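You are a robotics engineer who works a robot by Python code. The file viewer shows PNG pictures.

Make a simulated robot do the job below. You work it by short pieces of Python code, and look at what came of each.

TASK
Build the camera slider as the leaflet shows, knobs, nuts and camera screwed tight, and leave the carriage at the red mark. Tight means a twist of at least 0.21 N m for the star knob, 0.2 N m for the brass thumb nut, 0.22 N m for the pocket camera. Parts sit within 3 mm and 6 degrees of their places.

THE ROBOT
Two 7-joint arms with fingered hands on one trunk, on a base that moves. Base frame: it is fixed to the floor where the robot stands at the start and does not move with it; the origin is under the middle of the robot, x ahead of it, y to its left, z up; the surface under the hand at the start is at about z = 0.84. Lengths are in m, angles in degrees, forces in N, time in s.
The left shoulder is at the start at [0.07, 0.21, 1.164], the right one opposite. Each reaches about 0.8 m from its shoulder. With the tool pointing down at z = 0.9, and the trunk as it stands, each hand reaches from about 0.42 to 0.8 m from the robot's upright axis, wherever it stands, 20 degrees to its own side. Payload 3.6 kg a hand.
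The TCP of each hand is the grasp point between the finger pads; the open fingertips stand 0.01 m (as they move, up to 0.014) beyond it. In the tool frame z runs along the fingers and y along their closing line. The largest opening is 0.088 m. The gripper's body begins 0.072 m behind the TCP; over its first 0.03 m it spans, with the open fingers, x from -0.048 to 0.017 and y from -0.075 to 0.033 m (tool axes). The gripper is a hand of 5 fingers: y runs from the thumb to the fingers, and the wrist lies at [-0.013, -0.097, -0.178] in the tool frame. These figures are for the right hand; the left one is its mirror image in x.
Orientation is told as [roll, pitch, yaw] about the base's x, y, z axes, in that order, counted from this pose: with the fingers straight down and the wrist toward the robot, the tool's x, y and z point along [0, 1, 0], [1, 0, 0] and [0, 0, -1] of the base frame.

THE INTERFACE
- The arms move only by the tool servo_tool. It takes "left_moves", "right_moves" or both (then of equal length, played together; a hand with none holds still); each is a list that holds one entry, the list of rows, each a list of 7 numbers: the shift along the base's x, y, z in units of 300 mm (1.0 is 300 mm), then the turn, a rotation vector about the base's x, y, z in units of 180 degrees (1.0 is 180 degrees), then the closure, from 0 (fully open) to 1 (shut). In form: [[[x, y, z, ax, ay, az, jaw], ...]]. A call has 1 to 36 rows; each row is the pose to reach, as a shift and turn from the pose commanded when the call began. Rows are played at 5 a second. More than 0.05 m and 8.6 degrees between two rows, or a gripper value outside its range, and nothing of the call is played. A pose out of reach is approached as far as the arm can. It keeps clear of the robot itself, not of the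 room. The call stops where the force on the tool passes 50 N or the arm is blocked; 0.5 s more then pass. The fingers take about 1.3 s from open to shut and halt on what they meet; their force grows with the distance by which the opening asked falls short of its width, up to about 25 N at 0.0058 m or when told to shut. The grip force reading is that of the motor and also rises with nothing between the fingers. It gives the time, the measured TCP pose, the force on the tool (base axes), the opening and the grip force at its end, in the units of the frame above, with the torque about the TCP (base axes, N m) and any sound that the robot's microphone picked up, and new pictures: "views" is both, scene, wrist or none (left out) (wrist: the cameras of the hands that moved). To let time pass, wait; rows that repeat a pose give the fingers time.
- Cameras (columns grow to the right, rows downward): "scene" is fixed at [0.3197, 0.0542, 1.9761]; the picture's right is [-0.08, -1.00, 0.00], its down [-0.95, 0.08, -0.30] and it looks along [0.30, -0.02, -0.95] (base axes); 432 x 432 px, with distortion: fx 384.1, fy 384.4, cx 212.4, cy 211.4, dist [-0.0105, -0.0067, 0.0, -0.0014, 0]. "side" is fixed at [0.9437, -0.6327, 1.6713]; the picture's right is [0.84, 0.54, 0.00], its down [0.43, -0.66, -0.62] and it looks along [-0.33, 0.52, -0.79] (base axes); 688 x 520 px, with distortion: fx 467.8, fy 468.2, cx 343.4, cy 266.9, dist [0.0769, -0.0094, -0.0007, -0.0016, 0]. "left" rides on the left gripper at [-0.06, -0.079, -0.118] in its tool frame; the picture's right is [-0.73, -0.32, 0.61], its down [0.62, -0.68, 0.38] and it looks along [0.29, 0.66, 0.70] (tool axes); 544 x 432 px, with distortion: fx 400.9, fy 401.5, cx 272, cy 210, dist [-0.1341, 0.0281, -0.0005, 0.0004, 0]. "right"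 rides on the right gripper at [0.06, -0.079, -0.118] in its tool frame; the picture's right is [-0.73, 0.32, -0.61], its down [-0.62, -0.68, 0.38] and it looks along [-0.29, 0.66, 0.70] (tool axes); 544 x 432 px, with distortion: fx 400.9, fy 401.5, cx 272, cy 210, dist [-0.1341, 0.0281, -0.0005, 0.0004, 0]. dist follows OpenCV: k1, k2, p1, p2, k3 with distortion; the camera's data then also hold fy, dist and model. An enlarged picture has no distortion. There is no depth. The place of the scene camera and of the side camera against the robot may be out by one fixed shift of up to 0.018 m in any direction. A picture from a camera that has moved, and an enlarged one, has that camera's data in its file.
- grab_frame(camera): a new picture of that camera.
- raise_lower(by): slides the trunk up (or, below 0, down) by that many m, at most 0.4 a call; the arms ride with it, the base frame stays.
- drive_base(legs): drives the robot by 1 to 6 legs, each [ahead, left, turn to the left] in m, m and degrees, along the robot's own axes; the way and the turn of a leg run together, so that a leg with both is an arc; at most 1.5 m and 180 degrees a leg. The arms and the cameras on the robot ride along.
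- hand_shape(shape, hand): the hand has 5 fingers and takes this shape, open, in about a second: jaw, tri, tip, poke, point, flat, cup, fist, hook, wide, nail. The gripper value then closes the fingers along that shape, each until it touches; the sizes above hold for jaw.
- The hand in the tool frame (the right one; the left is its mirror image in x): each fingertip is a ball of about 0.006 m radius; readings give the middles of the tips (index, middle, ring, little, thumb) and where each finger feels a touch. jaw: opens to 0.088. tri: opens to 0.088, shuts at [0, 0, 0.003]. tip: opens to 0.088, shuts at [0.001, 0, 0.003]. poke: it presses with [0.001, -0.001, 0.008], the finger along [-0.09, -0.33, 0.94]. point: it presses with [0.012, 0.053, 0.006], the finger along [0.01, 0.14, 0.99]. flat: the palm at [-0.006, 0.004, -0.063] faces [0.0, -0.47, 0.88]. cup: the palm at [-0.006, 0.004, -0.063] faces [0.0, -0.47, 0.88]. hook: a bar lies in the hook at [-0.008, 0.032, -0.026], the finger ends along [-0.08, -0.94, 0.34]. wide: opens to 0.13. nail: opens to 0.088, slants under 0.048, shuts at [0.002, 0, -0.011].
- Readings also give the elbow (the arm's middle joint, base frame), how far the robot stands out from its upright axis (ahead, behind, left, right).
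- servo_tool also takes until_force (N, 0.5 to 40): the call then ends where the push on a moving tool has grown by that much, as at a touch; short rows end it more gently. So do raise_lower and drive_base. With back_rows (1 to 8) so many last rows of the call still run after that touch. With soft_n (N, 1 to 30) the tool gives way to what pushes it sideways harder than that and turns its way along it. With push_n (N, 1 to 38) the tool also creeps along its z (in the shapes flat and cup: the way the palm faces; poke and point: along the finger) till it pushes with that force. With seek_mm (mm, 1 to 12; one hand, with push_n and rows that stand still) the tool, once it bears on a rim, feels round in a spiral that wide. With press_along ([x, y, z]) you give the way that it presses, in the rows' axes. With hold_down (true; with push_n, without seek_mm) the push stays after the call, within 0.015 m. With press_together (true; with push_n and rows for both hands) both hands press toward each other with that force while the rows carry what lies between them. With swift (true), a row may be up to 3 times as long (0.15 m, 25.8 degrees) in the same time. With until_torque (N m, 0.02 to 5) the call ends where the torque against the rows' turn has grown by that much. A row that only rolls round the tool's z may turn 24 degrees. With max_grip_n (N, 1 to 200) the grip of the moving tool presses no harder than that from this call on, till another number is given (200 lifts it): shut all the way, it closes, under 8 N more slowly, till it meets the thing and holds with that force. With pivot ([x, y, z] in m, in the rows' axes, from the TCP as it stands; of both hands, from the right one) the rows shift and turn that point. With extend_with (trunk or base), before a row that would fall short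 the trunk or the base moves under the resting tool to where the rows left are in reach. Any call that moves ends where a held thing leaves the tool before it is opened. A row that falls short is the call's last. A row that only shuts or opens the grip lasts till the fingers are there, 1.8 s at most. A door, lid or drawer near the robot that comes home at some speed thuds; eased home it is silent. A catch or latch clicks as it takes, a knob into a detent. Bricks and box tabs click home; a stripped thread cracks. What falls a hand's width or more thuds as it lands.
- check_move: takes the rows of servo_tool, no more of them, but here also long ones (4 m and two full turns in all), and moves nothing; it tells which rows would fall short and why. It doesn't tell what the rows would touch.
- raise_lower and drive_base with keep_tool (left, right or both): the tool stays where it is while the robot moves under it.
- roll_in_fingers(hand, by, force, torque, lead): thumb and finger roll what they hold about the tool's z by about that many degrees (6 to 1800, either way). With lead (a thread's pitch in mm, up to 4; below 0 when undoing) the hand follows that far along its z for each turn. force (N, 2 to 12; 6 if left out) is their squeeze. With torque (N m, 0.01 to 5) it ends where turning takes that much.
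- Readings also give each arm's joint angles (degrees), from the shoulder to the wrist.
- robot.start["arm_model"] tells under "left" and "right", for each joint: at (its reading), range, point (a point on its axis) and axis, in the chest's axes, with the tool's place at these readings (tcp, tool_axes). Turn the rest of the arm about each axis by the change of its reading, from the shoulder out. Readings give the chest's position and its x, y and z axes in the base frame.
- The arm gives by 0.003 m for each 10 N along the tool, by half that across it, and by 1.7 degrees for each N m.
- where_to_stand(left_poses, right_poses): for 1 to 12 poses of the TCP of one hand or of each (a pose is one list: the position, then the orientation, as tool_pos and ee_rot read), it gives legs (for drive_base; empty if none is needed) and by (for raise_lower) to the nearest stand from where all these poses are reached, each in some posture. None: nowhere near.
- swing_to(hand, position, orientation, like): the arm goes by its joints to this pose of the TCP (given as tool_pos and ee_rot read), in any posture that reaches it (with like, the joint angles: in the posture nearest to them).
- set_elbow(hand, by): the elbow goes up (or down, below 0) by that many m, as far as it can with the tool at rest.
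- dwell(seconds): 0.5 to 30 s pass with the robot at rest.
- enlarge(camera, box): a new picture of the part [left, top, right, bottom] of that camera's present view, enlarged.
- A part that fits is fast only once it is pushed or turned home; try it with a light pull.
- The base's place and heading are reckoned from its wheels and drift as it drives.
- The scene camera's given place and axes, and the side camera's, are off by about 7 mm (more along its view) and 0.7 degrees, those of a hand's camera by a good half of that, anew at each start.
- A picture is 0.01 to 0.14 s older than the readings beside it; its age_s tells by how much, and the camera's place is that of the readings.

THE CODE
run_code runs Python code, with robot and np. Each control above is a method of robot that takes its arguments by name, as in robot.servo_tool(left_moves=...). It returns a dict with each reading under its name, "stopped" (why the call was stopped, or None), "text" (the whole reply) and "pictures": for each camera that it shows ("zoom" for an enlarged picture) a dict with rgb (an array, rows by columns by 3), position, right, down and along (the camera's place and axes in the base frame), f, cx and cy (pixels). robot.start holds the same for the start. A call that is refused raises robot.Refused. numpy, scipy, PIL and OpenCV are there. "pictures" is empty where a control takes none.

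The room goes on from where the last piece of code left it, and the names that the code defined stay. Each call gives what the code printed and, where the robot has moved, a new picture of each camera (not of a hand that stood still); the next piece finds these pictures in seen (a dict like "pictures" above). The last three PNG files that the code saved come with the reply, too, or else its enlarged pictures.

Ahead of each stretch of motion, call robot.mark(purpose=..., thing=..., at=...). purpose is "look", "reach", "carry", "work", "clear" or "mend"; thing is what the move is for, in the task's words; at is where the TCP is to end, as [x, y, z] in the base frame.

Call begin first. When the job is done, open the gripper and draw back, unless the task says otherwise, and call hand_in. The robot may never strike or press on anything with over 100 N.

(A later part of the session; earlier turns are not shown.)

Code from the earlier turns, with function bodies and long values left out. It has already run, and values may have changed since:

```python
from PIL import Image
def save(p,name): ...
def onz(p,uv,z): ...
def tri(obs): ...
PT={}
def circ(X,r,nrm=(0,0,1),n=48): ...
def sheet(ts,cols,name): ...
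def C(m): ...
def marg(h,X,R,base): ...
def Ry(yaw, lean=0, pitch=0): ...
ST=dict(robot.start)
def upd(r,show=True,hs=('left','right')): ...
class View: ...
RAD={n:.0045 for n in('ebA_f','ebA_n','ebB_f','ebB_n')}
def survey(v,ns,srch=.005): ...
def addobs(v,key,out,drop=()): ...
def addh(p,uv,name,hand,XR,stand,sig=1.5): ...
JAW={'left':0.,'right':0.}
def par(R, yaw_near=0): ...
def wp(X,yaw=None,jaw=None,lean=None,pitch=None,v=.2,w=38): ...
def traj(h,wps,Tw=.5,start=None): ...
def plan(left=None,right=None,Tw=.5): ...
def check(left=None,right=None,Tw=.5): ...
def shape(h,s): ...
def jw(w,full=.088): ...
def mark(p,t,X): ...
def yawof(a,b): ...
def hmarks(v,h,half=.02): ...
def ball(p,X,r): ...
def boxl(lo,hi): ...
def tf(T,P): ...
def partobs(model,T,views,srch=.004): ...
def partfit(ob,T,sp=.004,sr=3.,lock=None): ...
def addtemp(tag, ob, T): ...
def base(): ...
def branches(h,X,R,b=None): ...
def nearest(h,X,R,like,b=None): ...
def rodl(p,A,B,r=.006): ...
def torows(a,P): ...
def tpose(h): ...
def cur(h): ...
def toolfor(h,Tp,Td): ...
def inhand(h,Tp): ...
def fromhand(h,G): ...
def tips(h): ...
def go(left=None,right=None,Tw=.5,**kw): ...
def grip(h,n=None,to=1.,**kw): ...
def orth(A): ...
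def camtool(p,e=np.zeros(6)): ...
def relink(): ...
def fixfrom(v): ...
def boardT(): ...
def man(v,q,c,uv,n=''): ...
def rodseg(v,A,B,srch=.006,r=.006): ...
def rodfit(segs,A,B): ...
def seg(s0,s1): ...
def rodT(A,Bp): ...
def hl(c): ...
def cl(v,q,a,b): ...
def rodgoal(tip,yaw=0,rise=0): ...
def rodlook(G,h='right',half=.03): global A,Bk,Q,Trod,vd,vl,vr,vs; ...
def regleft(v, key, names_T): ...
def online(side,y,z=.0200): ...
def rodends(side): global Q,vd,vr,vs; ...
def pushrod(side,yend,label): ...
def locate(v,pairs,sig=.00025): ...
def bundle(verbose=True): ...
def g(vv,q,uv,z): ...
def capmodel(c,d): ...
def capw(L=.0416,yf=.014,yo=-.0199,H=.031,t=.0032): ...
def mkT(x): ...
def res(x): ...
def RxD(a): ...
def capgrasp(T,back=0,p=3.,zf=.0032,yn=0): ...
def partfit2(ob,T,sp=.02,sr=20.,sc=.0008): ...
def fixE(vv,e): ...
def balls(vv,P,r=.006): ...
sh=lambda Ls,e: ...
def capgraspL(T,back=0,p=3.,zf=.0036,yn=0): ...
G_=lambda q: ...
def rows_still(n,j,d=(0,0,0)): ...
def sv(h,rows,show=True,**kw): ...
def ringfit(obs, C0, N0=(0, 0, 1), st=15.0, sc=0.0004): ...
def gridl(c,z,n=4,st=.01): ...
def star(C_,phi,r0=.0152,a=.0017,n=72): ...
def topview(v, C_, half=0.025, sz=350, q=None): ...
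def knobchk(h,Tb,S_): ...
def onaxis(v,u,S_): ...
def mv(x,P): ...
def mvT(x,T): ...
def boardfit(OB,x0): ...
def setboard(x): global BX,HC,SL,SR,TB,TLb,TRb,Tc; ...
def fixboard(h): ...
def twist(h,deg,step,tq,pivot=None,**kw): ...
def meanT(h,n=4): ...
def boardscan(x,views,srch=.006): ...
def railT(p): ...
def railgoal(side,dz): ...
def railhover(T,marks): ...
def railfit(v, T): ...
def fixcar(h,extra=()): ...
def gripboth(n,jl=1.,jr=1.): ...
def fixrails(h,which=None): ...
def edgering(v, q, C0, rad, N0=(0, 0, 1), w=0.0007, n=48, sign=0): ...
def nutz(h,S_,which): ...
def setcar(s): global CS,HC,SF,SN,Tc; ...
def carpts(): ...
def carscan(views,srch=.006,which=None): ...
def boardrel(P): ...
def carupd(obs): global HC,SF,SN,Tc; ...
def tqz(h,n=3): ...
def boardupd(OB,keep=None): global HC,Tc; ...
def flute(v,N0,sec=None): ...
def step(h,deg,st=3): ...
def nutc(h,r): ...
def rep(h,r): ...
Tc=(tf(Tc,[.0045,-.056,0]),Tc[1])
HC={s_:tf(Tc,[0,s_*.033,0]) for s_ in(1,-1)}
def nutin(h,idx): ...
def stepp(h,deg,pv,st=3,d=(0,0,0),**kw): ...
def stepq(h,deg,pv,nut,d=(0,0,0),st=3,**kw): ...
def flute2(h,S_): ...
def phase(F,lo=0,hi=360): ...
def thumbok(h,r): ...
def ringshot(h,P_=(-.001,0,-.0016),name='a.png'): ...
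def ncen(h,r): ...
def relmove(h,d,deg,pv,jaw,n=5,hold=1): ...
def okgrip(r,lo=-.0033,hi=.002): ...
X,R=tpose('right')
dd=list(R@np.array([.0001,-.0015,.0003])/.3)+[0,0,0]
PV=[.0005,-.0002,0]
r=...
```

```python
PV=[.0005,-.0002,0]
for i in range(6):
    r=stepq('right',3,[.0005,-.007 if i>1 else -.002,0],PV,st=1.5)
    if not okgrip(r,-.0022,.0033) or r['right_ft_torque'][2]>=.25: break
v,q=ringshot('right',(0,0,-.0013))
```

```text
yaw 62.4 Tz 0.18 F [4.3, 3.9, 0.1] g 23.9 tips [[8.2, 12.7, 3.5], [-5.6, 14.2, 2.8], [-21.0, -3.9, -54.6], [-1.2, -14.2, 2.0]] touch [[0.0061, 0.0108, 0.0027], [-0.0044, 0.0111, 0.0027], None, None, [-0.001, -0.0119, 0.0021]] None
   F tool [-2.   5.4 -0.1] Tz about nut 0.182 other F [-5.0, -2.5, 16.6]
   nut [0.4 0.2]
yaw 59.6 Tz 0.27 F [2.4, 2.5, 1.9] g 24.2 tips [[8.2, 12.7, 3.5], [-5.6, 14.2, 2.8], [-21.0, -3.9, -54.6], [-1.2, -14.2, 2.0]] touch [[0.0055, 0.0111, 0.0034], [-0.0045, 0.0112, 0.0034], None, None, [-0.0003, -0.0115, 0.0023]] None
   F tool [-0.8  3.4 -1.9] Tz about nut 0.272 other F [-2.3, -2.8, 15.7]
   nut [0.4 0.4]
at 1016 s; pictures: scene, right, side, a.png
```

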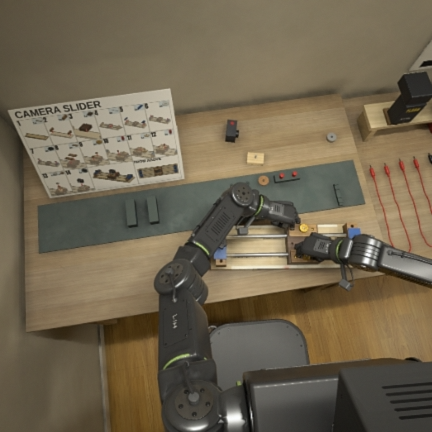

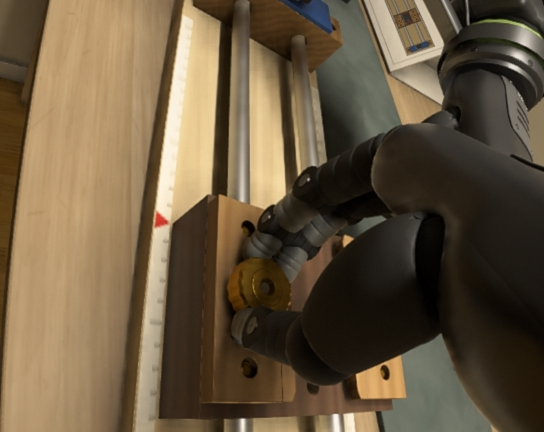

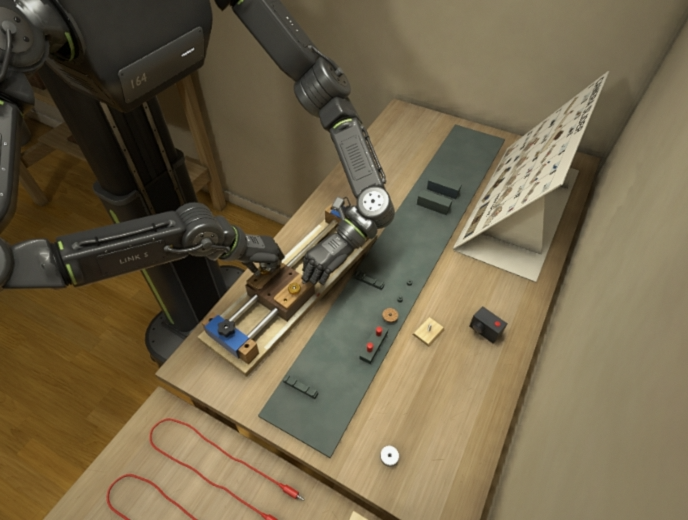

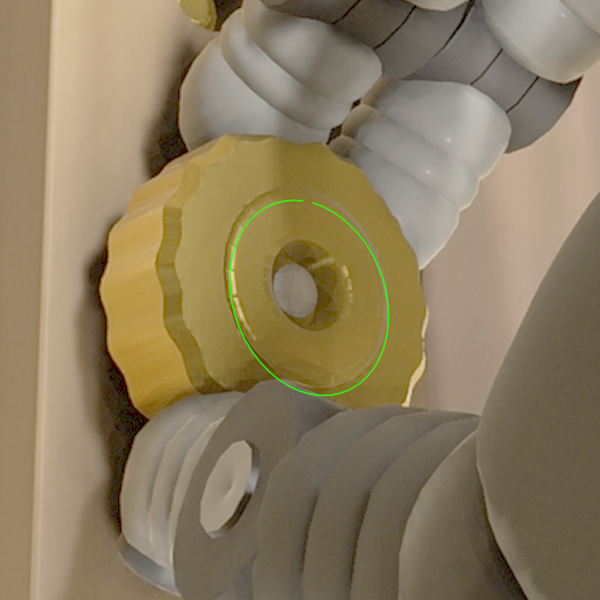

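```python
tqz('right',2)
X=cur('right')[:3];mark('clear','second brass thumb nut',X+[0,0,.025])
r=sv('right',[[[0,0,0,0,0,0,jw(.026)],[0,0,.001/.3,0,0,0,jw(.034)],[0,0,.010/.3,0,0,0,jw(.036)],[0,0,.024/.3,0,0,0,jw(.036)]]])
vs=View('side');vc=View('scene');carupd([(vs,0),(vs,1),(vs,3),(vc,3)])
sheet([G_(v.look(Tc[0]+[0,0,.01],.07,700)).astype(np.uint8) for v in(vs,View('left'))],2,'a.png')
```

```text
Tz [0.24, 0.26] 0.25 F [3.27, 2.69, 1.55]
t 1020.2 stopped: None
  right [0.504, -0.2286, 0.942] [0.2, 0.2, 59.0] F [-0.1, 0.1, 0.1] T [0.02, -0.02, -0.02] w 0.0365 g 0.1 q [34.8, 54.0, -70.6, 122.3, 45.2, -47.1, 7.8]
   | left_still pressing with: 16
   | left_touch: [[-0.0011, 0.0042, 0.0064], -, -, -, -]
   | right joints allow a turn about the tool's z of: [50.0, -210.0]
carriage [ 0.543  -0.2291  0.897 ] yaw -3.11 rel to board [  0.  -45.9] res [0.1, -0.6, 0.5, -0.7, 0.3, -0.5, 0.9, -1.2]
at 1020 s; pictures: scene, right, side, a.png
```

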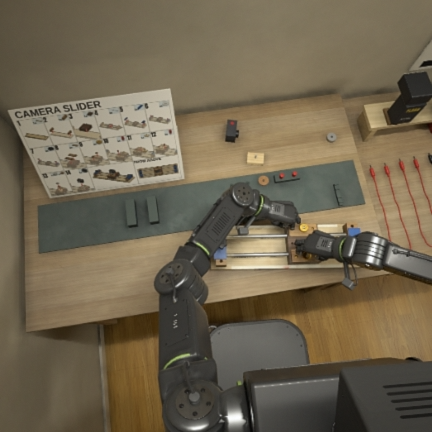

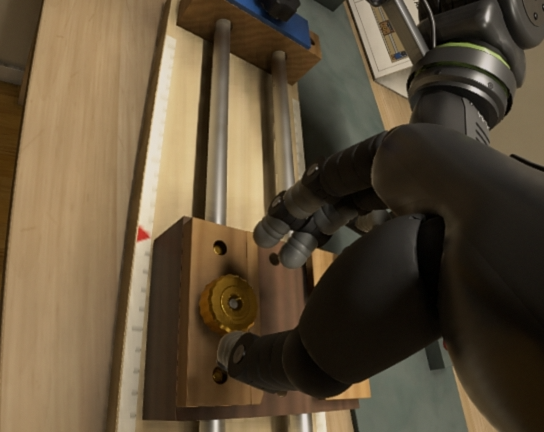

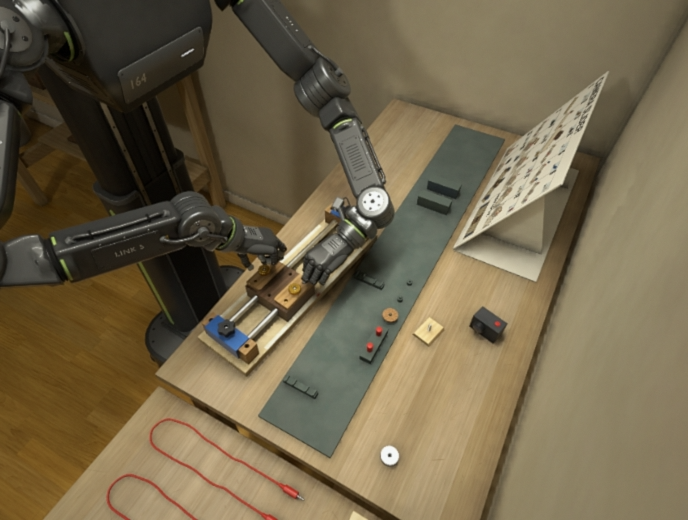

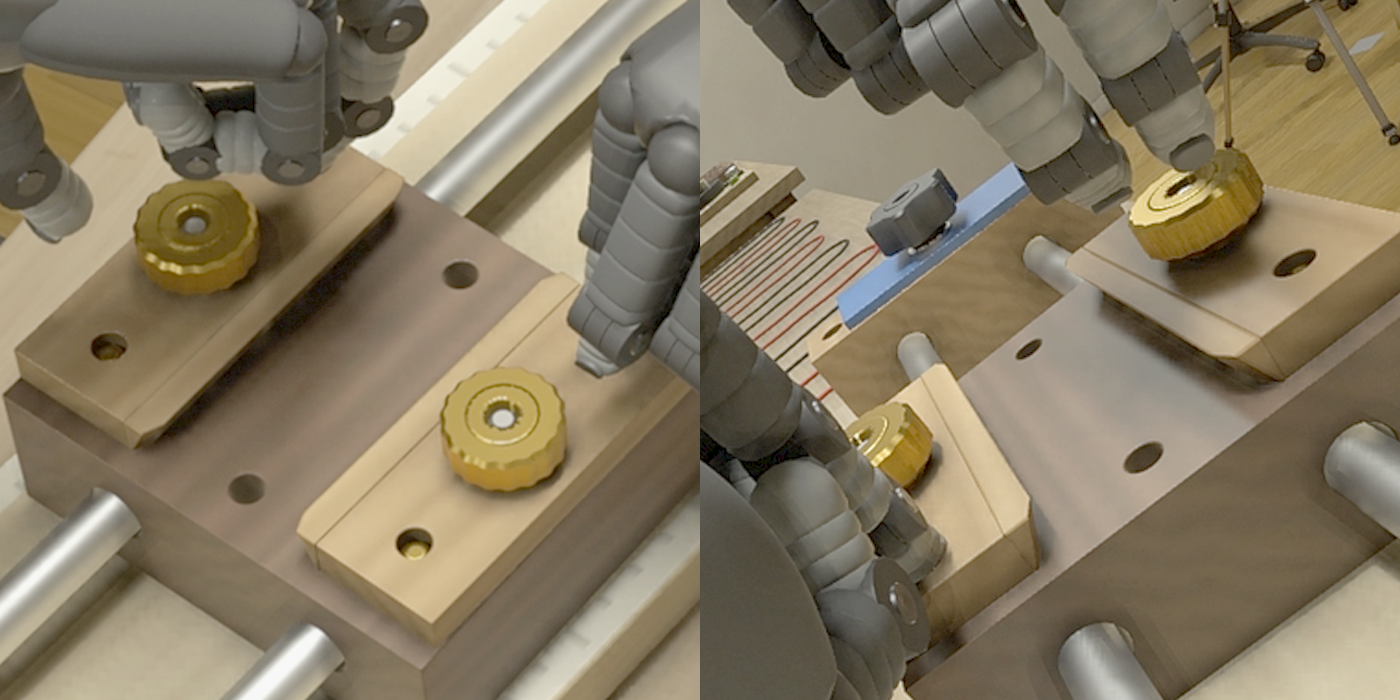

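```python
z1=robot.enlarge(camera='scene',box=[85,128,185,188]);Image.fromarray(z1['pictures']['zoom']['rgb']).resize((1200,int(1200*z1['pictures']['zoom']['rgb'].shape[0]/z1['pictures']['zoom']['rgb'].shape[1])),Image.LANCZOS).save('a.png')
z2=robot.enlarge(camera='scene',box=[25,138,125,198]);Image.fromarray(z2['pictures']['zoom']['rgb']).resize((1200,int(1200*z2['pictures']['zoom']['rgb'].shape[0]/z2['pictures']['zoom']['rgb'].shape[1])),Image.LANCZOS).save('b.png')
```

```text
at 1020 s; pictures: a.png, b.png
```

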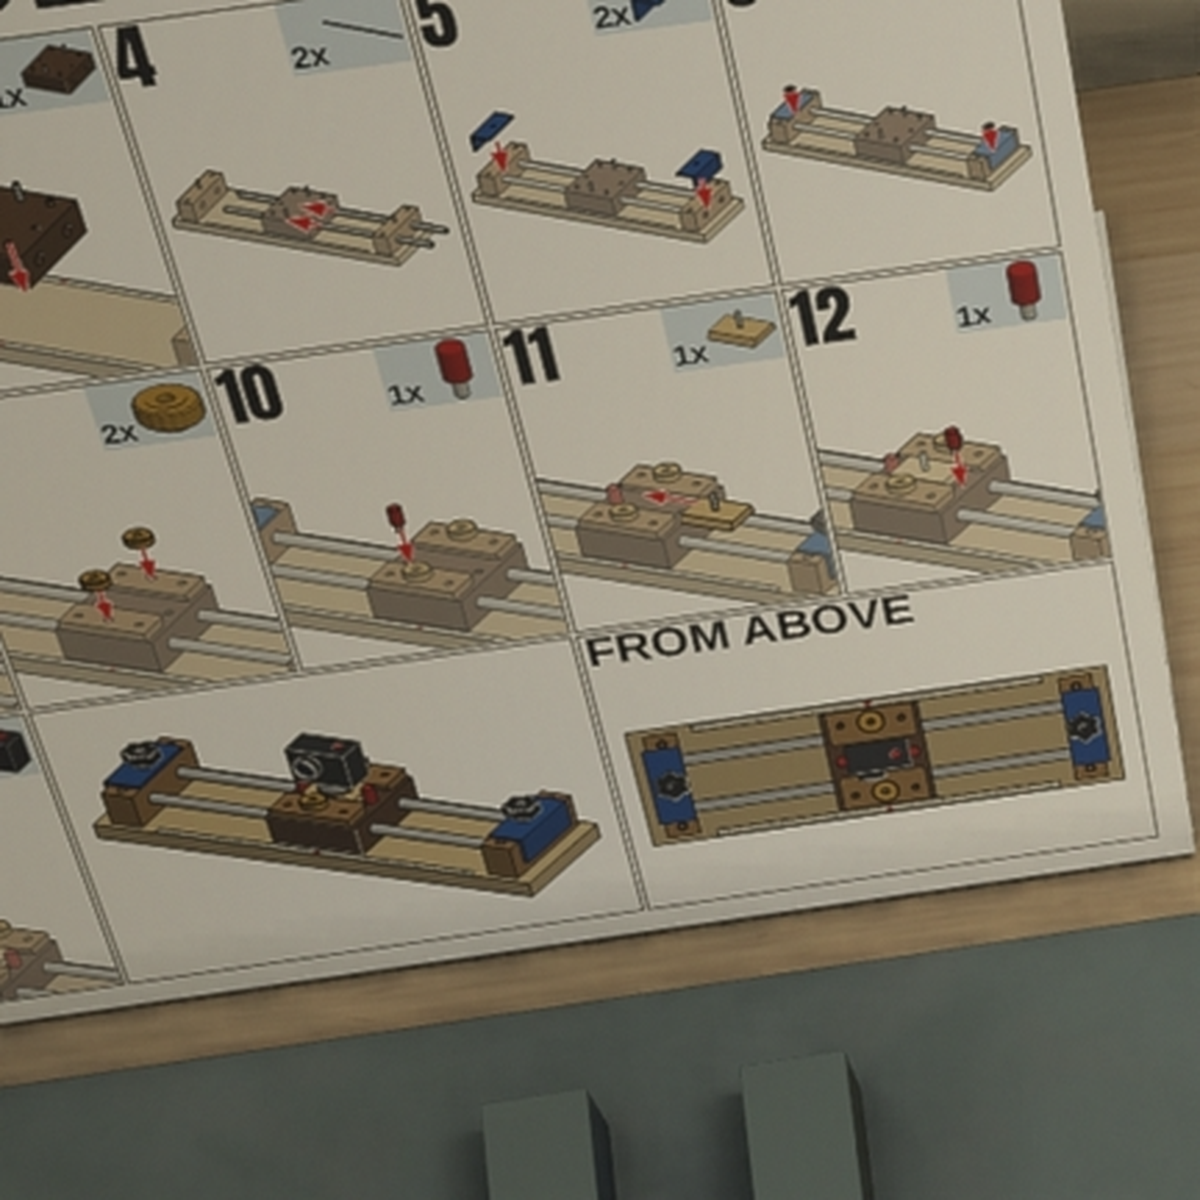

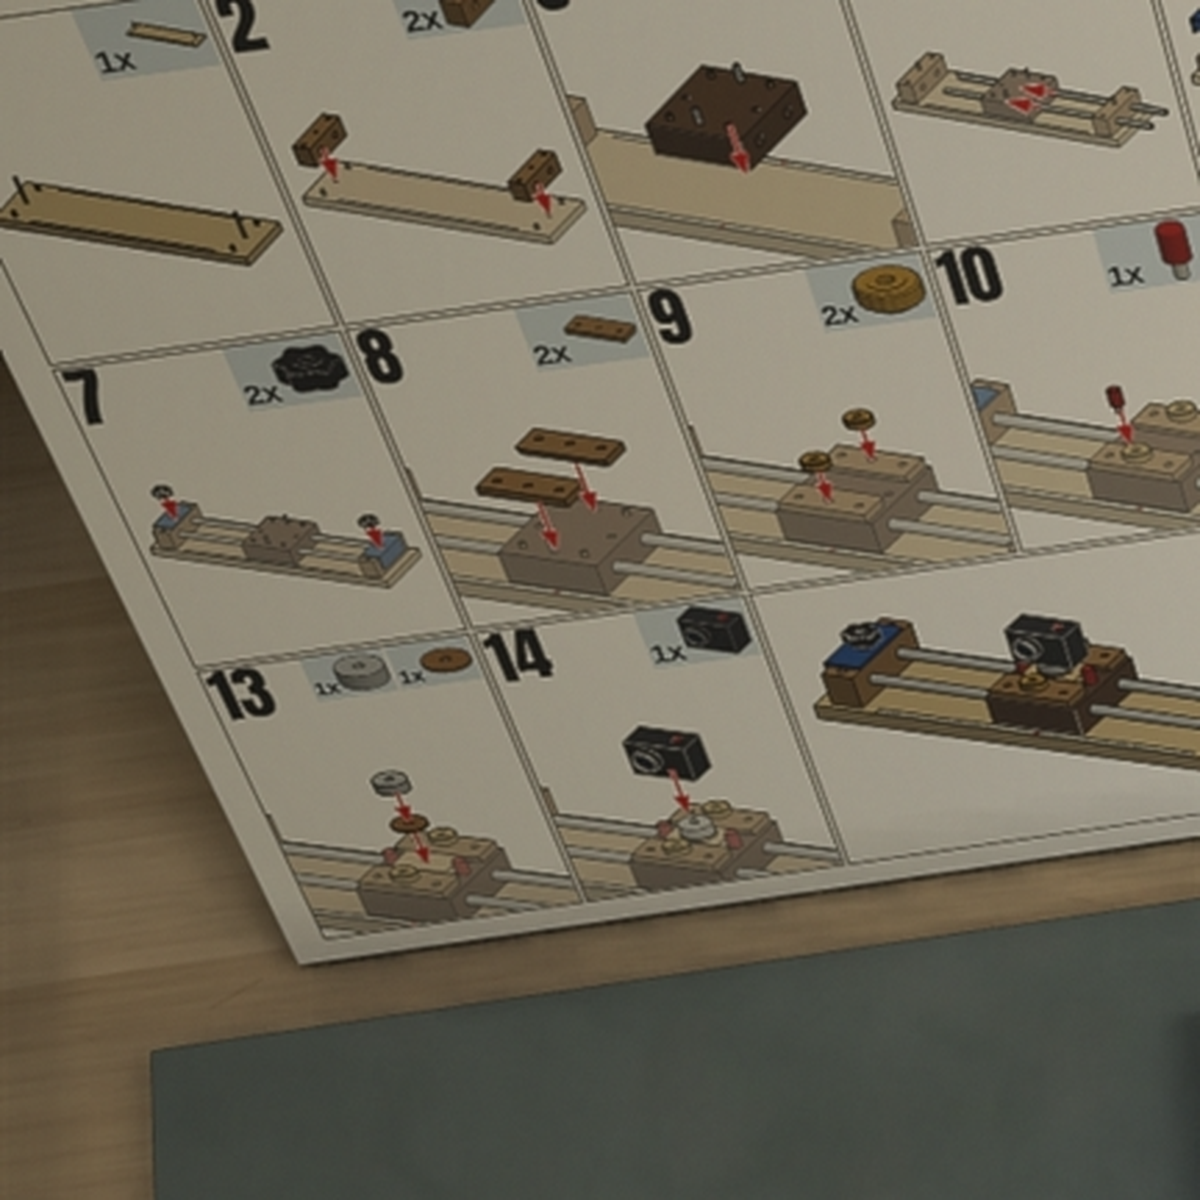

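```python
b=base();print(b,ST['trunk travel left (down, up)'],ST['stands out'])
z0=1.1867
pl=np.array([.841,-.133,.866]);sp=np.array([.8913,-.3887,.852]);cm=np.array([.935,-.064,.872]);ck=np.array([.759,-.1471,.858]);p1=np.array([.763,-.202,.876]);p2=np.array([.765,-.242,.876]);car=np.array([.543,-.2,.925])
def best(h,X,bb,yaws,leans=(0,),pitches=(0,)):
    o=[(int(marg(h,X,Ry(y,l,p),bb)),y,l,p) for y in yaws for l in leans for p in pitches];return max(o)
for bx in(.1357,.2,.26):
  for dz in(-.12,0,.14):
    bb=(bx,b[1],0,z0+dz);print('bx',bx,'dz',dz)
    print('   plate R',{y:int(marg('right',pl,Ry(y),bb)) for y in(-10,20,50,80)},'L',{y:int(marg('left',pl,Ry(y),bb)) for y in(-10,-40,-70,-100)},'| spacer R',best('right',sp,bb,(-20,0,20,40)),'| cam L',{y:int(marg('left',cm,Ry(y),bb)) for y in(-12,-102)},'R',{y:int(marg('right',cm,Ry(y),bb)) for y in(-12,78)})
    print('   car R',{y:int(marg('right',car,Ry(y),bb)) for y in(-5,25,55,85,115,145)},'L',{y:int(marg('left',car,Ry(y),bb)) for y in(-5,-35,-65,-95,-125,-155)},'| pin1 L',best('left',p1,bb,(-20,-40,-60)),'pin2 R',best('right',p2,bb,(20,40,60)),'cork L',best('left',ck,bb,(-20,-40,-60)))
```

```text
(np.float64(0.13229997678619965), np.float64(-0.12609997976166945), np.float64(1.5267158425909673e-06), 1.3311) [-0.868, 0.072] [0.568, 0.267, 0.312, 0.513]
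bx 0.1357 dz -0.12
   plate R {-10: 20, 20: 28, 50: 6, 80: -99} L {-10: 25, -40: 17, -70: -99, -100: -99} | spacer R (11, -20, 0, 0) | cam L {-12: -99, -102: -99} R {-12: -99, 78: -99}
   car R {-5: 8, 25: 6, 55: 12, 85: 23, 115: 24, 145: 10} L {-5: 21, -35: 23, -65: 27, -95: 37, -125: 26, -155: 7} | pin1 L (30, -40, 0, 0) pin2 R (36, 40, 0, 0) cork L (38, -40, 0, 0)
bx 0.1357 dz 0
   plate R {-10: 9, 20: 16, 50: -99, 80: -99} L {-10: 13, -40: -99, -70: -99, -100: -99} | spacer R (-99, 40, 0, 0) | cam L {-12: -99, -102: -99} R {-12: -99, 78: -99}
   car R {-5: 10, 25: 9, 55: 15, 85: 25, 115: 31, 145: 18} L {-5: 17, -35: 25, -65: 29, -95: 40, -125: 32, -155: 15} | pin1 L (27, -40, 0, 0) pin2 R (44, 40, 0, 0) cork L (37, -40, 0, 0)
bx 0.1357 dz 0.14
   plate R {-10: -99, 20: -99, 50: -99, 80: -99} L {-10: -99, -40: -99, -70: -99, -100: -99} | spacer R (-99, 40, 0, 0) | cam L {-12: -99, -102: -99} R {-12: -99, 78: -99}
   car R {-5: 8, 25: 24, 55: 29, 85: 39, 115: 35, 145: 22} L {-5: 13, -35: 26, -65: 41, -95: 41, -125: 32, -155: 17} | pin1 L (8, -20, 0, 0) pin2 R (43, 20, 0, 0) cork L (23, -20, 0, 0)
bx 0.2 dz -0.12
   plate R {-10: 22, 20: 34, 50: 37, 80: 24} L {-10: 30, -40: 37, -70: 31, -100: -99} | spacer R (37, 20, 0, 0) | cam L {-12: 20, -102: -99} R {-12: -99, 78: -99}
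   car R {-5: -99, 25: -99, 55: -99, 85: 9, 115: 20, 145: 16} L {-5: 17, -35: 12, -65: 15, -95: 24, -125: 34, -155: 17} | pin1 L (37, -60, 0, 0) pin2 R (37, 40, 0, 0) cork L (38, -60, 0, 0)
bx 0.2 dz 0
   plate R {-10: 26, 20: 36, 50: 37, 80: 9} L {-10: 32, -40: 36, -70: 23, -100: -99} | spacer R (41, 0, 0, 0) | cam L {-12: -99, -102: -99} R {-12: -99, 78: -99}
   car R {-5: -99, 25: -99, 55: 2, 85: 11, 115: 22, 145: 23} L {-5: 12, -35: 14, -65: 17, -95: 26, -125: 36, -155: 23} | pin1 L (35, -40, 0, 0) pin2 R (44, 60, 0, 0) cork L (44, -60, 0, 0)
bx 0.2 dz 0.14
   plate R {-10: 16, 20: 22, 50: -99, 80: -99} L {-10: 19, -40: 4, -70: -99, -100: -99} | spacer R (-99, 40, 0, 0) | cam L {-12: -99, -102: -99} R {-12: -99, 78: -99}
   car R {-5: 3, 25: 14, 55: 18, 85: 26, 115: 36, 145: 27} L {-5: 7, -35: 18, -65: 32, -95: 40, -125: 36, -155: 24} | pin1 L (28, -40, 0, 0) pin2 R (51, 40, 0, 0) cork L (36, -40, 0, 0)
bx 0.26 dz -0.12
   plate R {-10: 21, 20: 30, 50: 39, 80: 33} L {-10: 28, -40: 38, -70: 36, -100: 20} | spacer R (38, 20, 0, 0) | cam L {-12: 32, -102: -99} R {-12: 12, 78: -99}
   car R {-5: -99, 25: -99, 55: -99, 85: -99, 115: 7, 145: 16} L {-5: 10, -35: 4, -65: 6, -95: 13, -125: 25, -155: 25} | pin1 L (38, -60, 0, 0) pin2 R (36, 60, 0, 0) cork L (40, -60, 0, 0)
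bx 0.26 dz 0
   plate R {-10: 20, 20: 34, 50: 43, 80: 39} L {-10: 28, -40: 41, -70: 42, -100: 24} | spacer R (47, 20, 0, 0) | cam L {-12: 38, -102: -99} R {-12: 5, 78: -99}
   car R {-5: -99, 25: -99, 55: -99, 85: -99, 115: 9, 145: 18} L {-5: 5, -35: 7, -65: 8, -95: 15, -125: 27, -155: 28} | pin1 L (40, -60, 0, 0) pin2 R (42, 60, 0, 0) cork L (43, -60, 0, 0)
bx 0.26 dz 0.14
   plate R {-10: 26, 20: 37, 50: 37, 80: 15} L {-10: 33, -40: 36, -70: 25, -100: -99} | spacer R (40, -20, 0, 0) | cam L {-12: 9, -102: -99} R {-12: -99, 78: -99}
   car R {-5: 7, 25: 7, 55: 9, 85: 16, 115: 24, 145: 29} L {-5: 0, -35: 9, -65: 23, -95: 30, -125: 37, -155: 28} | pin1 L (35, -60, 0, 0) pin2 R (51, 60, 0, 0) cork L (43, -60, 0, 0)
at 1020 s; pictures: none, as the robot has not moved
```

```python
z1=robot.enlarge(camera='scene',box=[150,240,400,432]);Image.fromarray((255*(z1['pictures']['zoom']['rgb']/255.)**.6).astype(np.uint8)).resize((900,900),Image.LANCZOS).save('a.png')
z2=robot.enlarge(camera='side',box=[60,150,360,450]);im=z2['pictures']['zoom']['rgb'];Image.fromarray((255*(im/255.)**.6).astype(np.uint8)).resize((1100,int(1100*im.shape[0]/im.shape[1])),Image.LANCZOS).save('b.png')
print(onz(vc.c(vc.full),(255,322),.25),onz(vc.c(vc.full),(255,322),.15))
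```

```text
[ 0.3469 -0.1356  0.25  ] [ 0.3477 -0.1465  0.15  ]
at 1020 s; pictures: a.png, b.png
```

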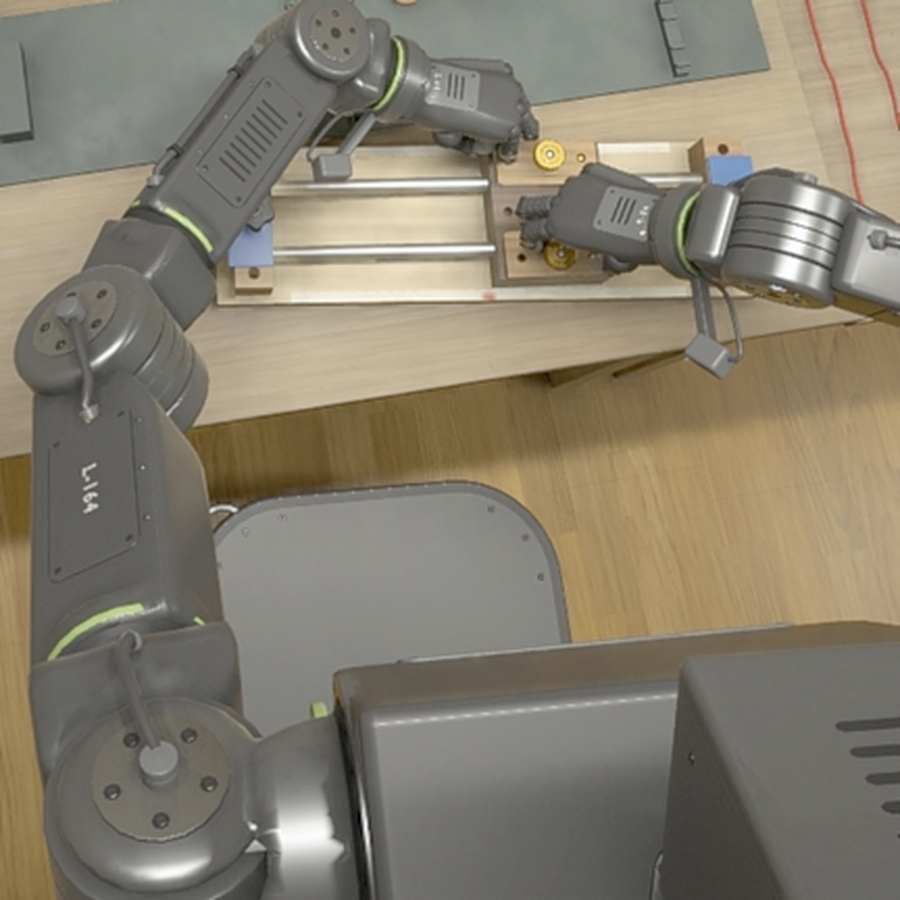

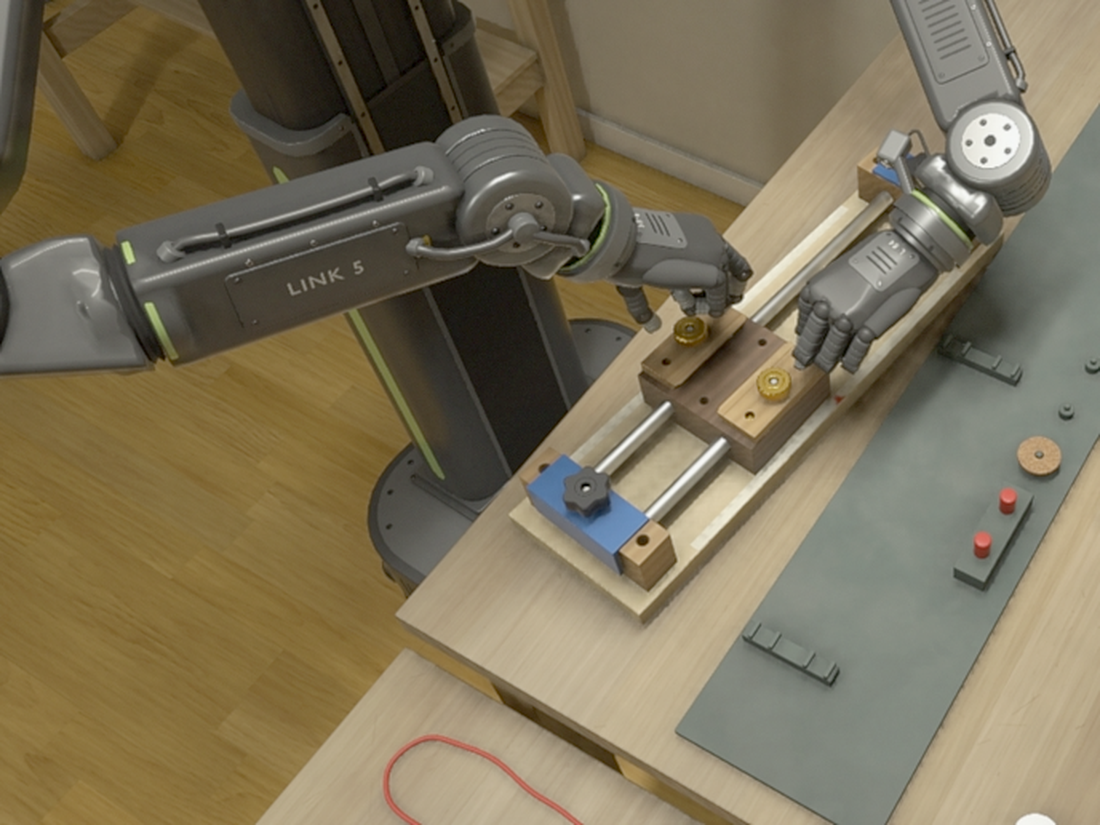

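```python
vs=View('side');vc=View('scene')
P1=np.array([.763,-.202,.879]);P2=np.array([.765,-.242,.879])
def pintop(P_):
    o=[(v.c(),v.fit(P_,.0057,.004)[0]) for v in(vs,vc)];return tri(o)
print(pintop(P1),pintop(P2));P1=pintop(P1)[0];P2=pintop(P2)[0]
PT['pin1']=P1;PT['pin2']=P2;RAD['pin1']=RAD['pin2']=.0057
mark('reach','red pin',P1-[0,0,.001])
X=cur('left')[:3];XR=cur('right')[:3]
WL=[wp(X+[.001,-.001,.006],v=.012),wp(X+[0,.005,.04],v=.1),wp([.63,-.02,.99],yaw=-50,lean=0,pitch=0)]
WR=[wp(XR+[0,-.002,.006],v=.008),wp([.60,-.28,.97],yaw=55,v=.12),wp(P1+[-.01,-.005,.05],yaw=45,jaw=jw(.028)),wp(P1+[0,0,.02],v=.07)]
c=check(left=WL,right=WR)
if 'every row' in c['text']:
    r=go(left=WL,right=WR);print(r['right_fingertips'])
    vr=View('right');save(vr.look(P1,.03,700,lines=[circ(P1,.006),circ(P1-[0,0,.018],.006)]),'a.png')
```

```text
(array([ 0.7626, -0.2019,  0.8792]), [0.0, 0.0]) (array([ 0.7652, -0.2418,  0.8791]), [0.02, 0.02])
18 rows: every row is in reach
left fingertips at the last pose, as now bent (base frame): [[0.631, -0.018, 0.981], [0.633, -0.009, 1.024], [0.643, 0.002, 1.031], [0.65, 0.009, 1.036], [0.625, -0.017, 1.019]]
right fingertips at the last pose, as now bent (base frame): [[0.773, -0.179, 0.894], [0.784, -0.189, 0.895], [0.773, -0.221, 0.945], [0.779, -0.228, 0.95], [0.744, -0.219, 0.897]]
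t 1025.0 stopped: None
  left [0.6308, -0.0171, 0.9846] [-0.1, 0.5, -50.1] F [-0.6, 0.1, -0.2] T [0.05, -0.01, -0.04] w 0.0 g 0.0 q [52.7, 46.5, -73.0, 104.8, 58.6, -49.3, 7.4]
  right [0.764, -0.2, 0.8992] [0.3, 0.1, 45.5] F [-0.2, 0.2, 0.8] T [0.03, -0.01, -0.05] w 0.0276 g 0.0 q [53.2, 16.8, -65.7, 50.7, 69.4, -41.5, -22.8]
   | left joints allow a turn about the tool's z of: [110.0, -50.0]
   | right joints allow a turn about the tool's z of: [100.0, -20.0]
[[0.0066, 0.0197, 0.004], [-0.0068, 0.0207, 0.003], [-0.0206, -0.0055, -0.0459], [-0.0312, -0.0067, -0.0516], [-0.0003, -0.0217, 0.0022]]
at 1025 s; pictures: scene, right, left, side, a.png
```

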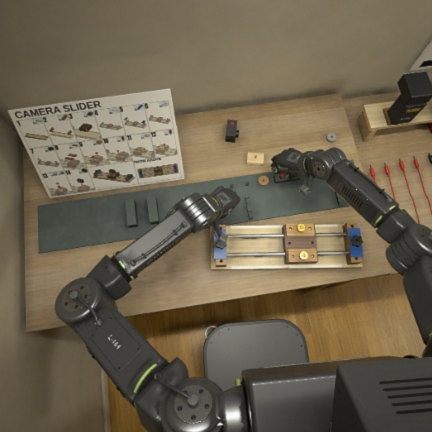

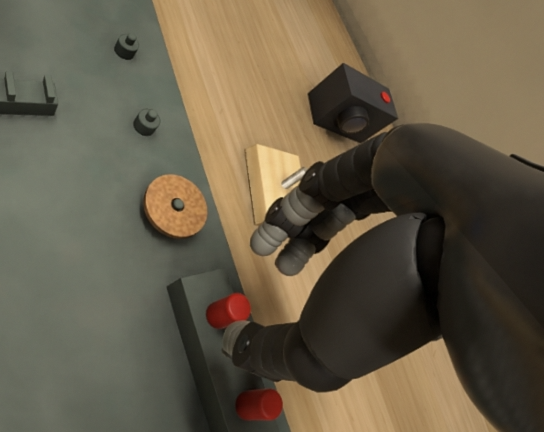

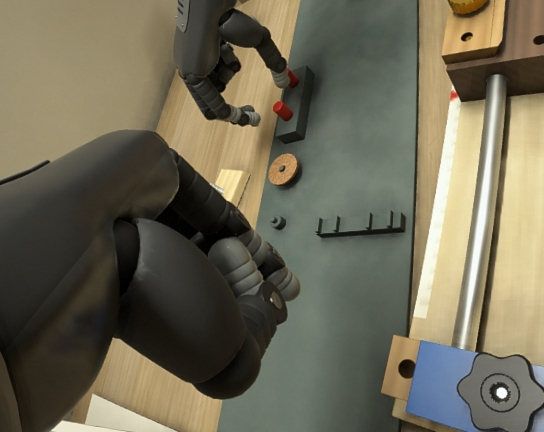

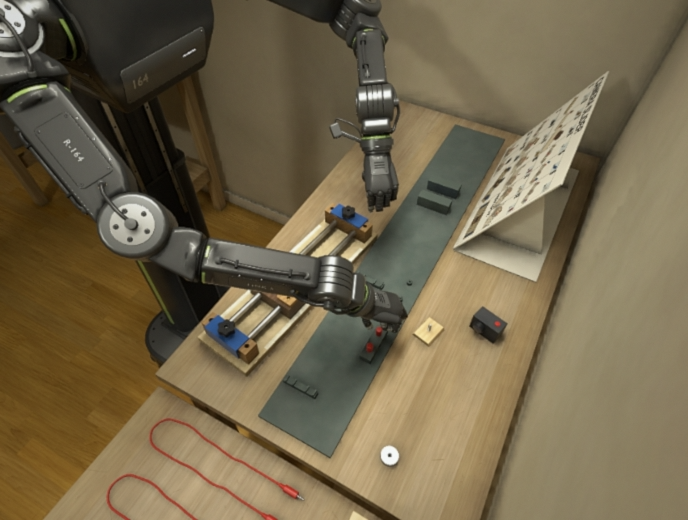

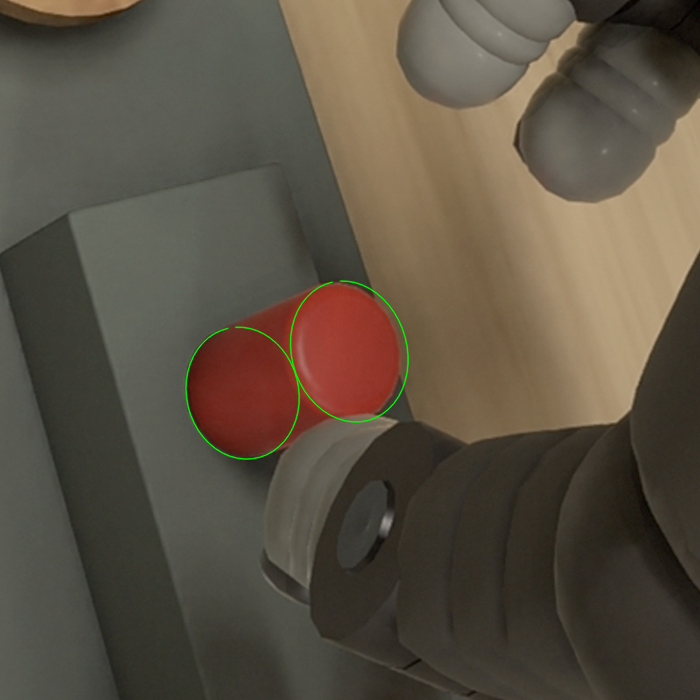

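```python
print([m for m in dir(View) if not m.startswith('__')])
print(cur('right'),cur('left'))
print(Tc, HC, PT.keys())
```

```text
['c', 'fit', 'get', 'inside', 'look', 'tov']
[ 0.7633 -0.201   0.8992 45.5     0.3     0.1     0.6818] [  0.6308  -0.0171   0.9846 -50.1     -0.1      0.5      0.    ]
(array([ 0.543 , -0.2291,  0.897 ]), array([[ 0.9985,  0.0543, -0.    ],
       [-0.0543,  0.9985, -0.0008],
       [ 0.    ,  0.0008,  1.    ]])) {1: array([ 0.5448, -0.1962,  0.8971]), -1: array([ 0.5412, -0.2621,  0.897 ])} dict_keys(['bFL', 'bFR', 'bNL', 'bNR', 'button', 'capA', 'capB', 'car_l', 'car_r', 'cork', 'dFL', 'dFR', 'dNL', 'dNR', 'ebA_f', 'ebA_m', 'ebA_n', 'ebB_f', 'ebB_m', 'ebB_n', 'knobL', 'knobR', 'mFR', 'mNL', 'mNR', 'mkF', 'mkN', 'nutL', 'nutR', 'rf_l', 'rf_m', 'rf_r', 'rn_l', 'rn_m', 'rn_r', 'sL', 'sR', 'spacer', 'w1', 'w2', 'ca_A_n', 'ca_B0_f', 'ca_B0_n', 'ca_B0_rf', 'ca_B1_n', 'ca_B1_ln', 'ca_R_f', 'ca_R_n', 'ca_R_lf', 'pin1', 'pin2'])
at 1025 s; pictures: none, as the robot has not moved
```

```python
vs=View('side');vc=View('scene');vl=View('left');vr=View('right')
print(carscan((vs,vc,vl,vr),.008))
a=vs.look(Tc[0],.09,600,lines=[circ(HC[1],.0035),circ(HC[-1],.0035)])
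b=vr.look(PT['pin1'],.03,600,lines=[circ(PT['pin1'],.006)])
Image.fromarray(np.hstack([a['rgb'],b['rgb']]).astype(np.uint8)).save('a.png')
save(vs.full,'b.png')
```

```text
[('side', 0, array([-6. ,  8.8]), np.float32(1.6)), ('side', 1, array([-8.4, -0.8]), np.float32(1.1)), ('side', 2, array([-3.4, 10.2]), np.float32(1.4)), ('side', 3, array([0.2, 7.6]), np.float32(2.7)), ('side', 4, array([ 4.8, -9.2]), np.float32(1.0)), ('side', 5, array([ -0.3, -11.5]), np.float32(0.6)), ('scene', 0, array([1.3, 8.1]), np.float32(2.5)), ('scene', 1, array([0.3, 8. ]), np.float32(2.5)), ('scene', 2, array([1.5, 7.9]), np.float32(3.3)), ('scene', 3, array([-0.2,  7.9]), np.float32(3.7)), ('scene', 4, array([0.2, 9. ]), np.float32(3.5)), ('scene', 5, array([1.2, 8.9]), np.float32(3.5)), ('left', 2, array([0.9, 7.6]), np.float32(3.1))]
at 1025 s; pictures: c.png, a.png, b.png
```

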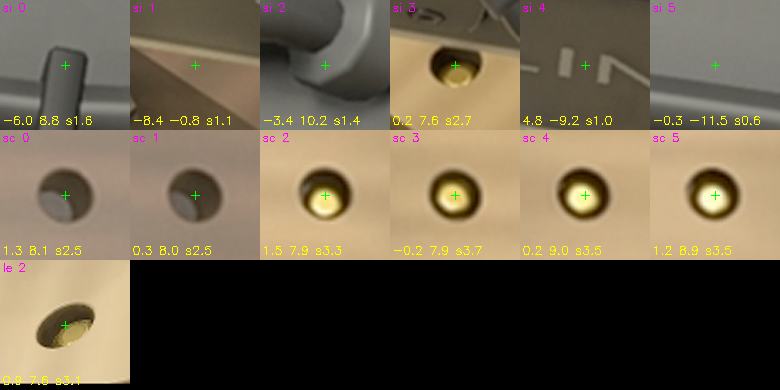

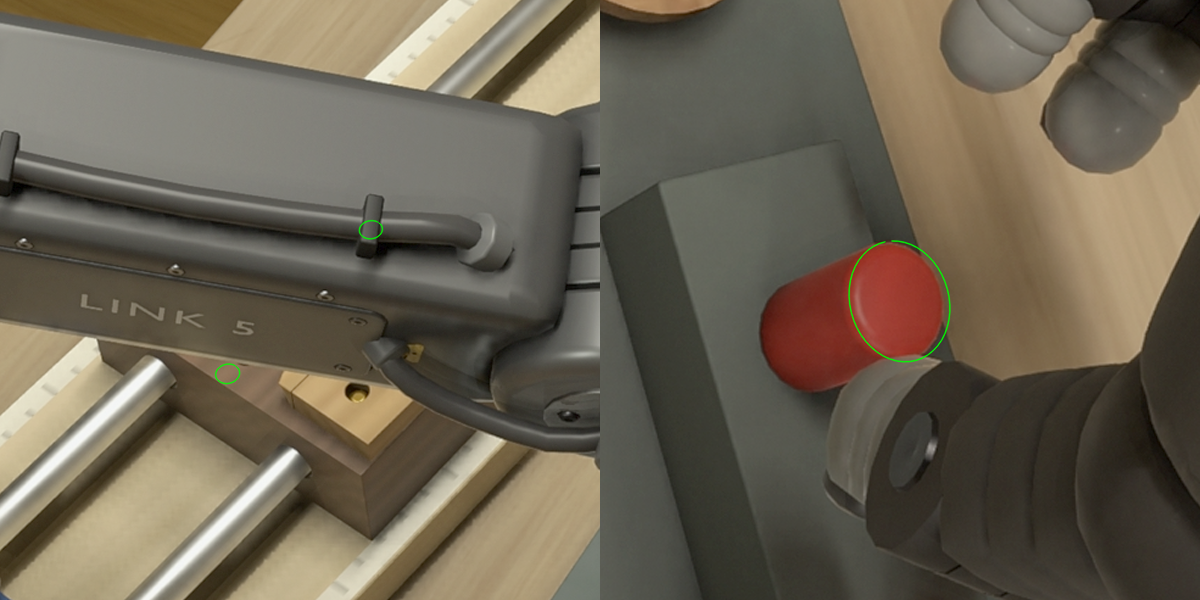

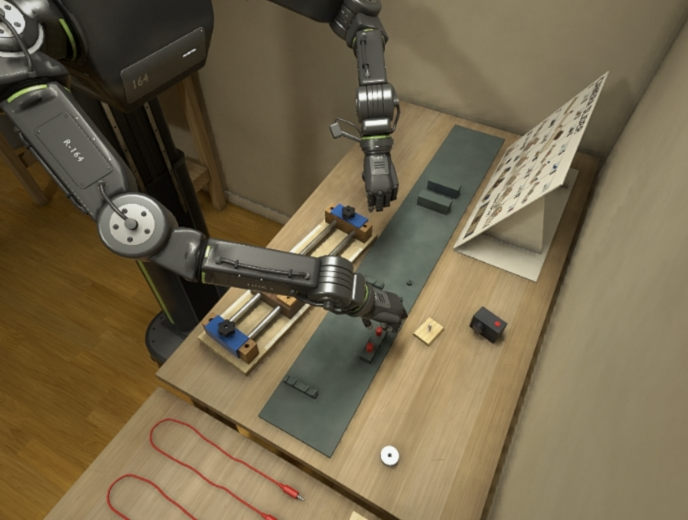

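```python
Tc=(tf(Tc,[.0006,.008,0]),Tc[1])
carupd([(vc,i) for i in range(6)]+[(vs,3),(vl,2)])
print(ST['right_fingertips'],ST['right_shape'],ST['right_grip_width'])
print(tips('right').round(4))
# plan: reach for insertion
for yw in (45,60,75,85,100,115):
    print(yw,[round(marg('right',HC[1]+[0,0,dz],Ry(yw),base()),1) for dz in(.018,.035,.06)])
```

```text
carriage [ 0.5443 -0.2205  0.897 ] yaw -4.23 rel to board [  0.6 -37.2] res [-0.6, -5.2, -2.0, -5.2, 0.5, -0.2, 0.2, -0.2, -0.2, 1.7, 0.9, 1.7, -0.2, 0.2, 1.1, 0.0]
[[0.0066, 0.0197, 0.004], [-0.0068, 0.0207, 0.003], [-0.0206, -0.0055, -0.0459], [-0.0312, -0.0067, -0.0516], [-0.0003, -0.0217, 0.0022]] tri 0.0276
[[ 0.7724 -0.1823  0.8952]
 [ 0.7827 -0.191   0.8961]
 [ 0.7744 -0.2194  0.945 ]
 [ 0.7811 -0.2277  0.9506]
 [ 0.7483 -0.2166  0.897 ]]
45 [np.float64(31.1), np.float64(28.5), np.float64(25.0)]
60 [np.float64(34.8), np.float64(32.2), np.float64(28.8)]
75 [np.float64(39.6), np.float64(37.1), np.float64(33.7)]
85 [np.float64(43.2), np.float64(40.7), np.float64(37.4)]
100 [np.float64(42.5), np.float64(41.5), np.float64(40.1)]
115 [np.float64(35.6), np.float64(35.6), np.float64(35.3)]
at 1025 s; pictures: none, as the robot has not moved
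```

```python
print(carscan((vc,),.002))
Image.fromarray(np.hstack([topview(vc,Tc[0],.06,600),vc.look(Tc[0],.06,600,lines=[circ(p,.0035) for p in carpts()])['rgb'].astype(np.uint8)])).save('a.png')
```

```text
[('scene', 0, array([-0.2, -0.6]), np.float32(2.5)), ('scene', 1, array([ 0.2, -0.6]), np.float32(2.5)), ('scene', 2, array([ 0.2, -0. ]), np.float32(3.3)), ('scene', 3, array([-0.6,  0.1]), np.float32(3.7)), ('scene', 4, array([ 0.1, -0.2]), np.float32(3.8)), ('scene', 5, array([-0. , -0.3]), np.float32(3.7))]
at 1025 s; pictures: c.png, a.png
```

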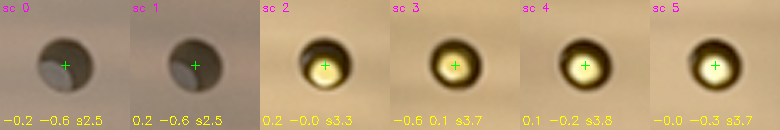

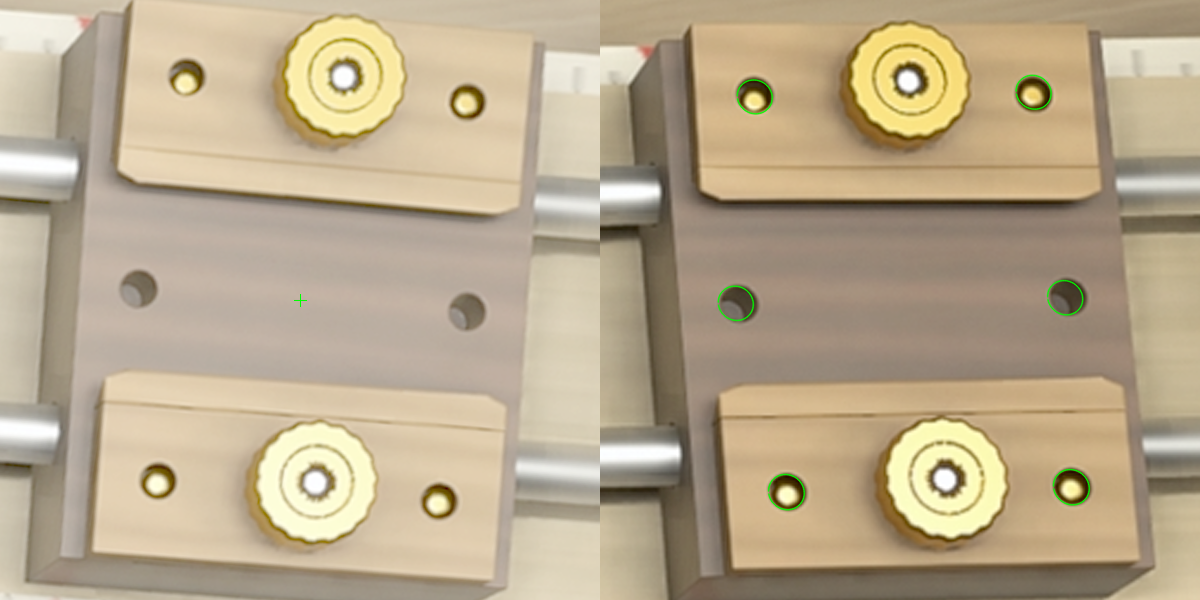

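```python
P1=PT['pin1']
Xg=np.array([P1[0]+.0002,P1[1],.8785])
mark('reach','red pin',Xg)
r=go(right=[wp(Xg,v=.04)],until_force=4)
r=grip('right',5)
print(cur('right'),(np.array(ST['right_fingertips'])*1e3).round(1).tolist(),r.get('right_touch'))
vr=View('right');q=vr.look(P1,.025,700,lines=[circ(P1,.006)]);save(q,'a.png')
```

```text
t 1027.3 stopped: None
  right [0.7616, -0.201, 0.8778] [0.1, 0.0, 45.2] F [0.7, -0.6, 0.0] T [0.0, 0.01, -0.01] w 0.0276 g 0.1 q [51.8, 14.8, -65.0, 46.3, 70.3, -39.3, -26.2]
   | right joints allow a turn about the tool's z of: [0.0, -10.0]
t 1028.9 stopped: None
  right [0.7608, -0.2023, 0.8782] [0.1, 0.0, 45.2] F [-0.1, 0.3, 0.5] T [0.0, -0.01, -0.01] w 0.0035 g 3.7 q [51.7, 15.0, -65.0, 46.5, 70.3, -39.3, -26.2]
   | left_mean force: [0.0, -0.19, 0.13]
   | right_mean force: [0.22, 0.36, 0.24]
   | right_touch: [[0.0029, 0.0025, 0.0036], [-0.0053, 0.0047, 0.0035], -, -, [-0.0006, -0.0055, 0.0028]]
   | right joints allow a turn about the tool's z of: [0.0, -10.0]
   tips [[0.0071, 0.0043, 0.0031], [-0.0086, 0.0097, 0.0039], [-0.0205, -0.0062, -0.0489], [-0.0308, -0.0063, -0.0533], [-0.0007, -0.01, 0.0029]]
[ 0.7619 -0.2017  0.8782 45.2     0.1    -0.      1.    ] [[7.1, 4.3, 3.1], [-8.6, 9.7, 3.9], [-20.5, -6.2, -48.9], [-30.8, -6.3, -53.3], [-0.7, -10.0, 2.9]] [[0.0029, 0.0025, 0.0036], [-0.0053, 0.0047, 0.0035], None, None, [-0.0006, -0.0055, 0.0028]]
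at 1029 s; pictures: scene, right, side, a.png
```

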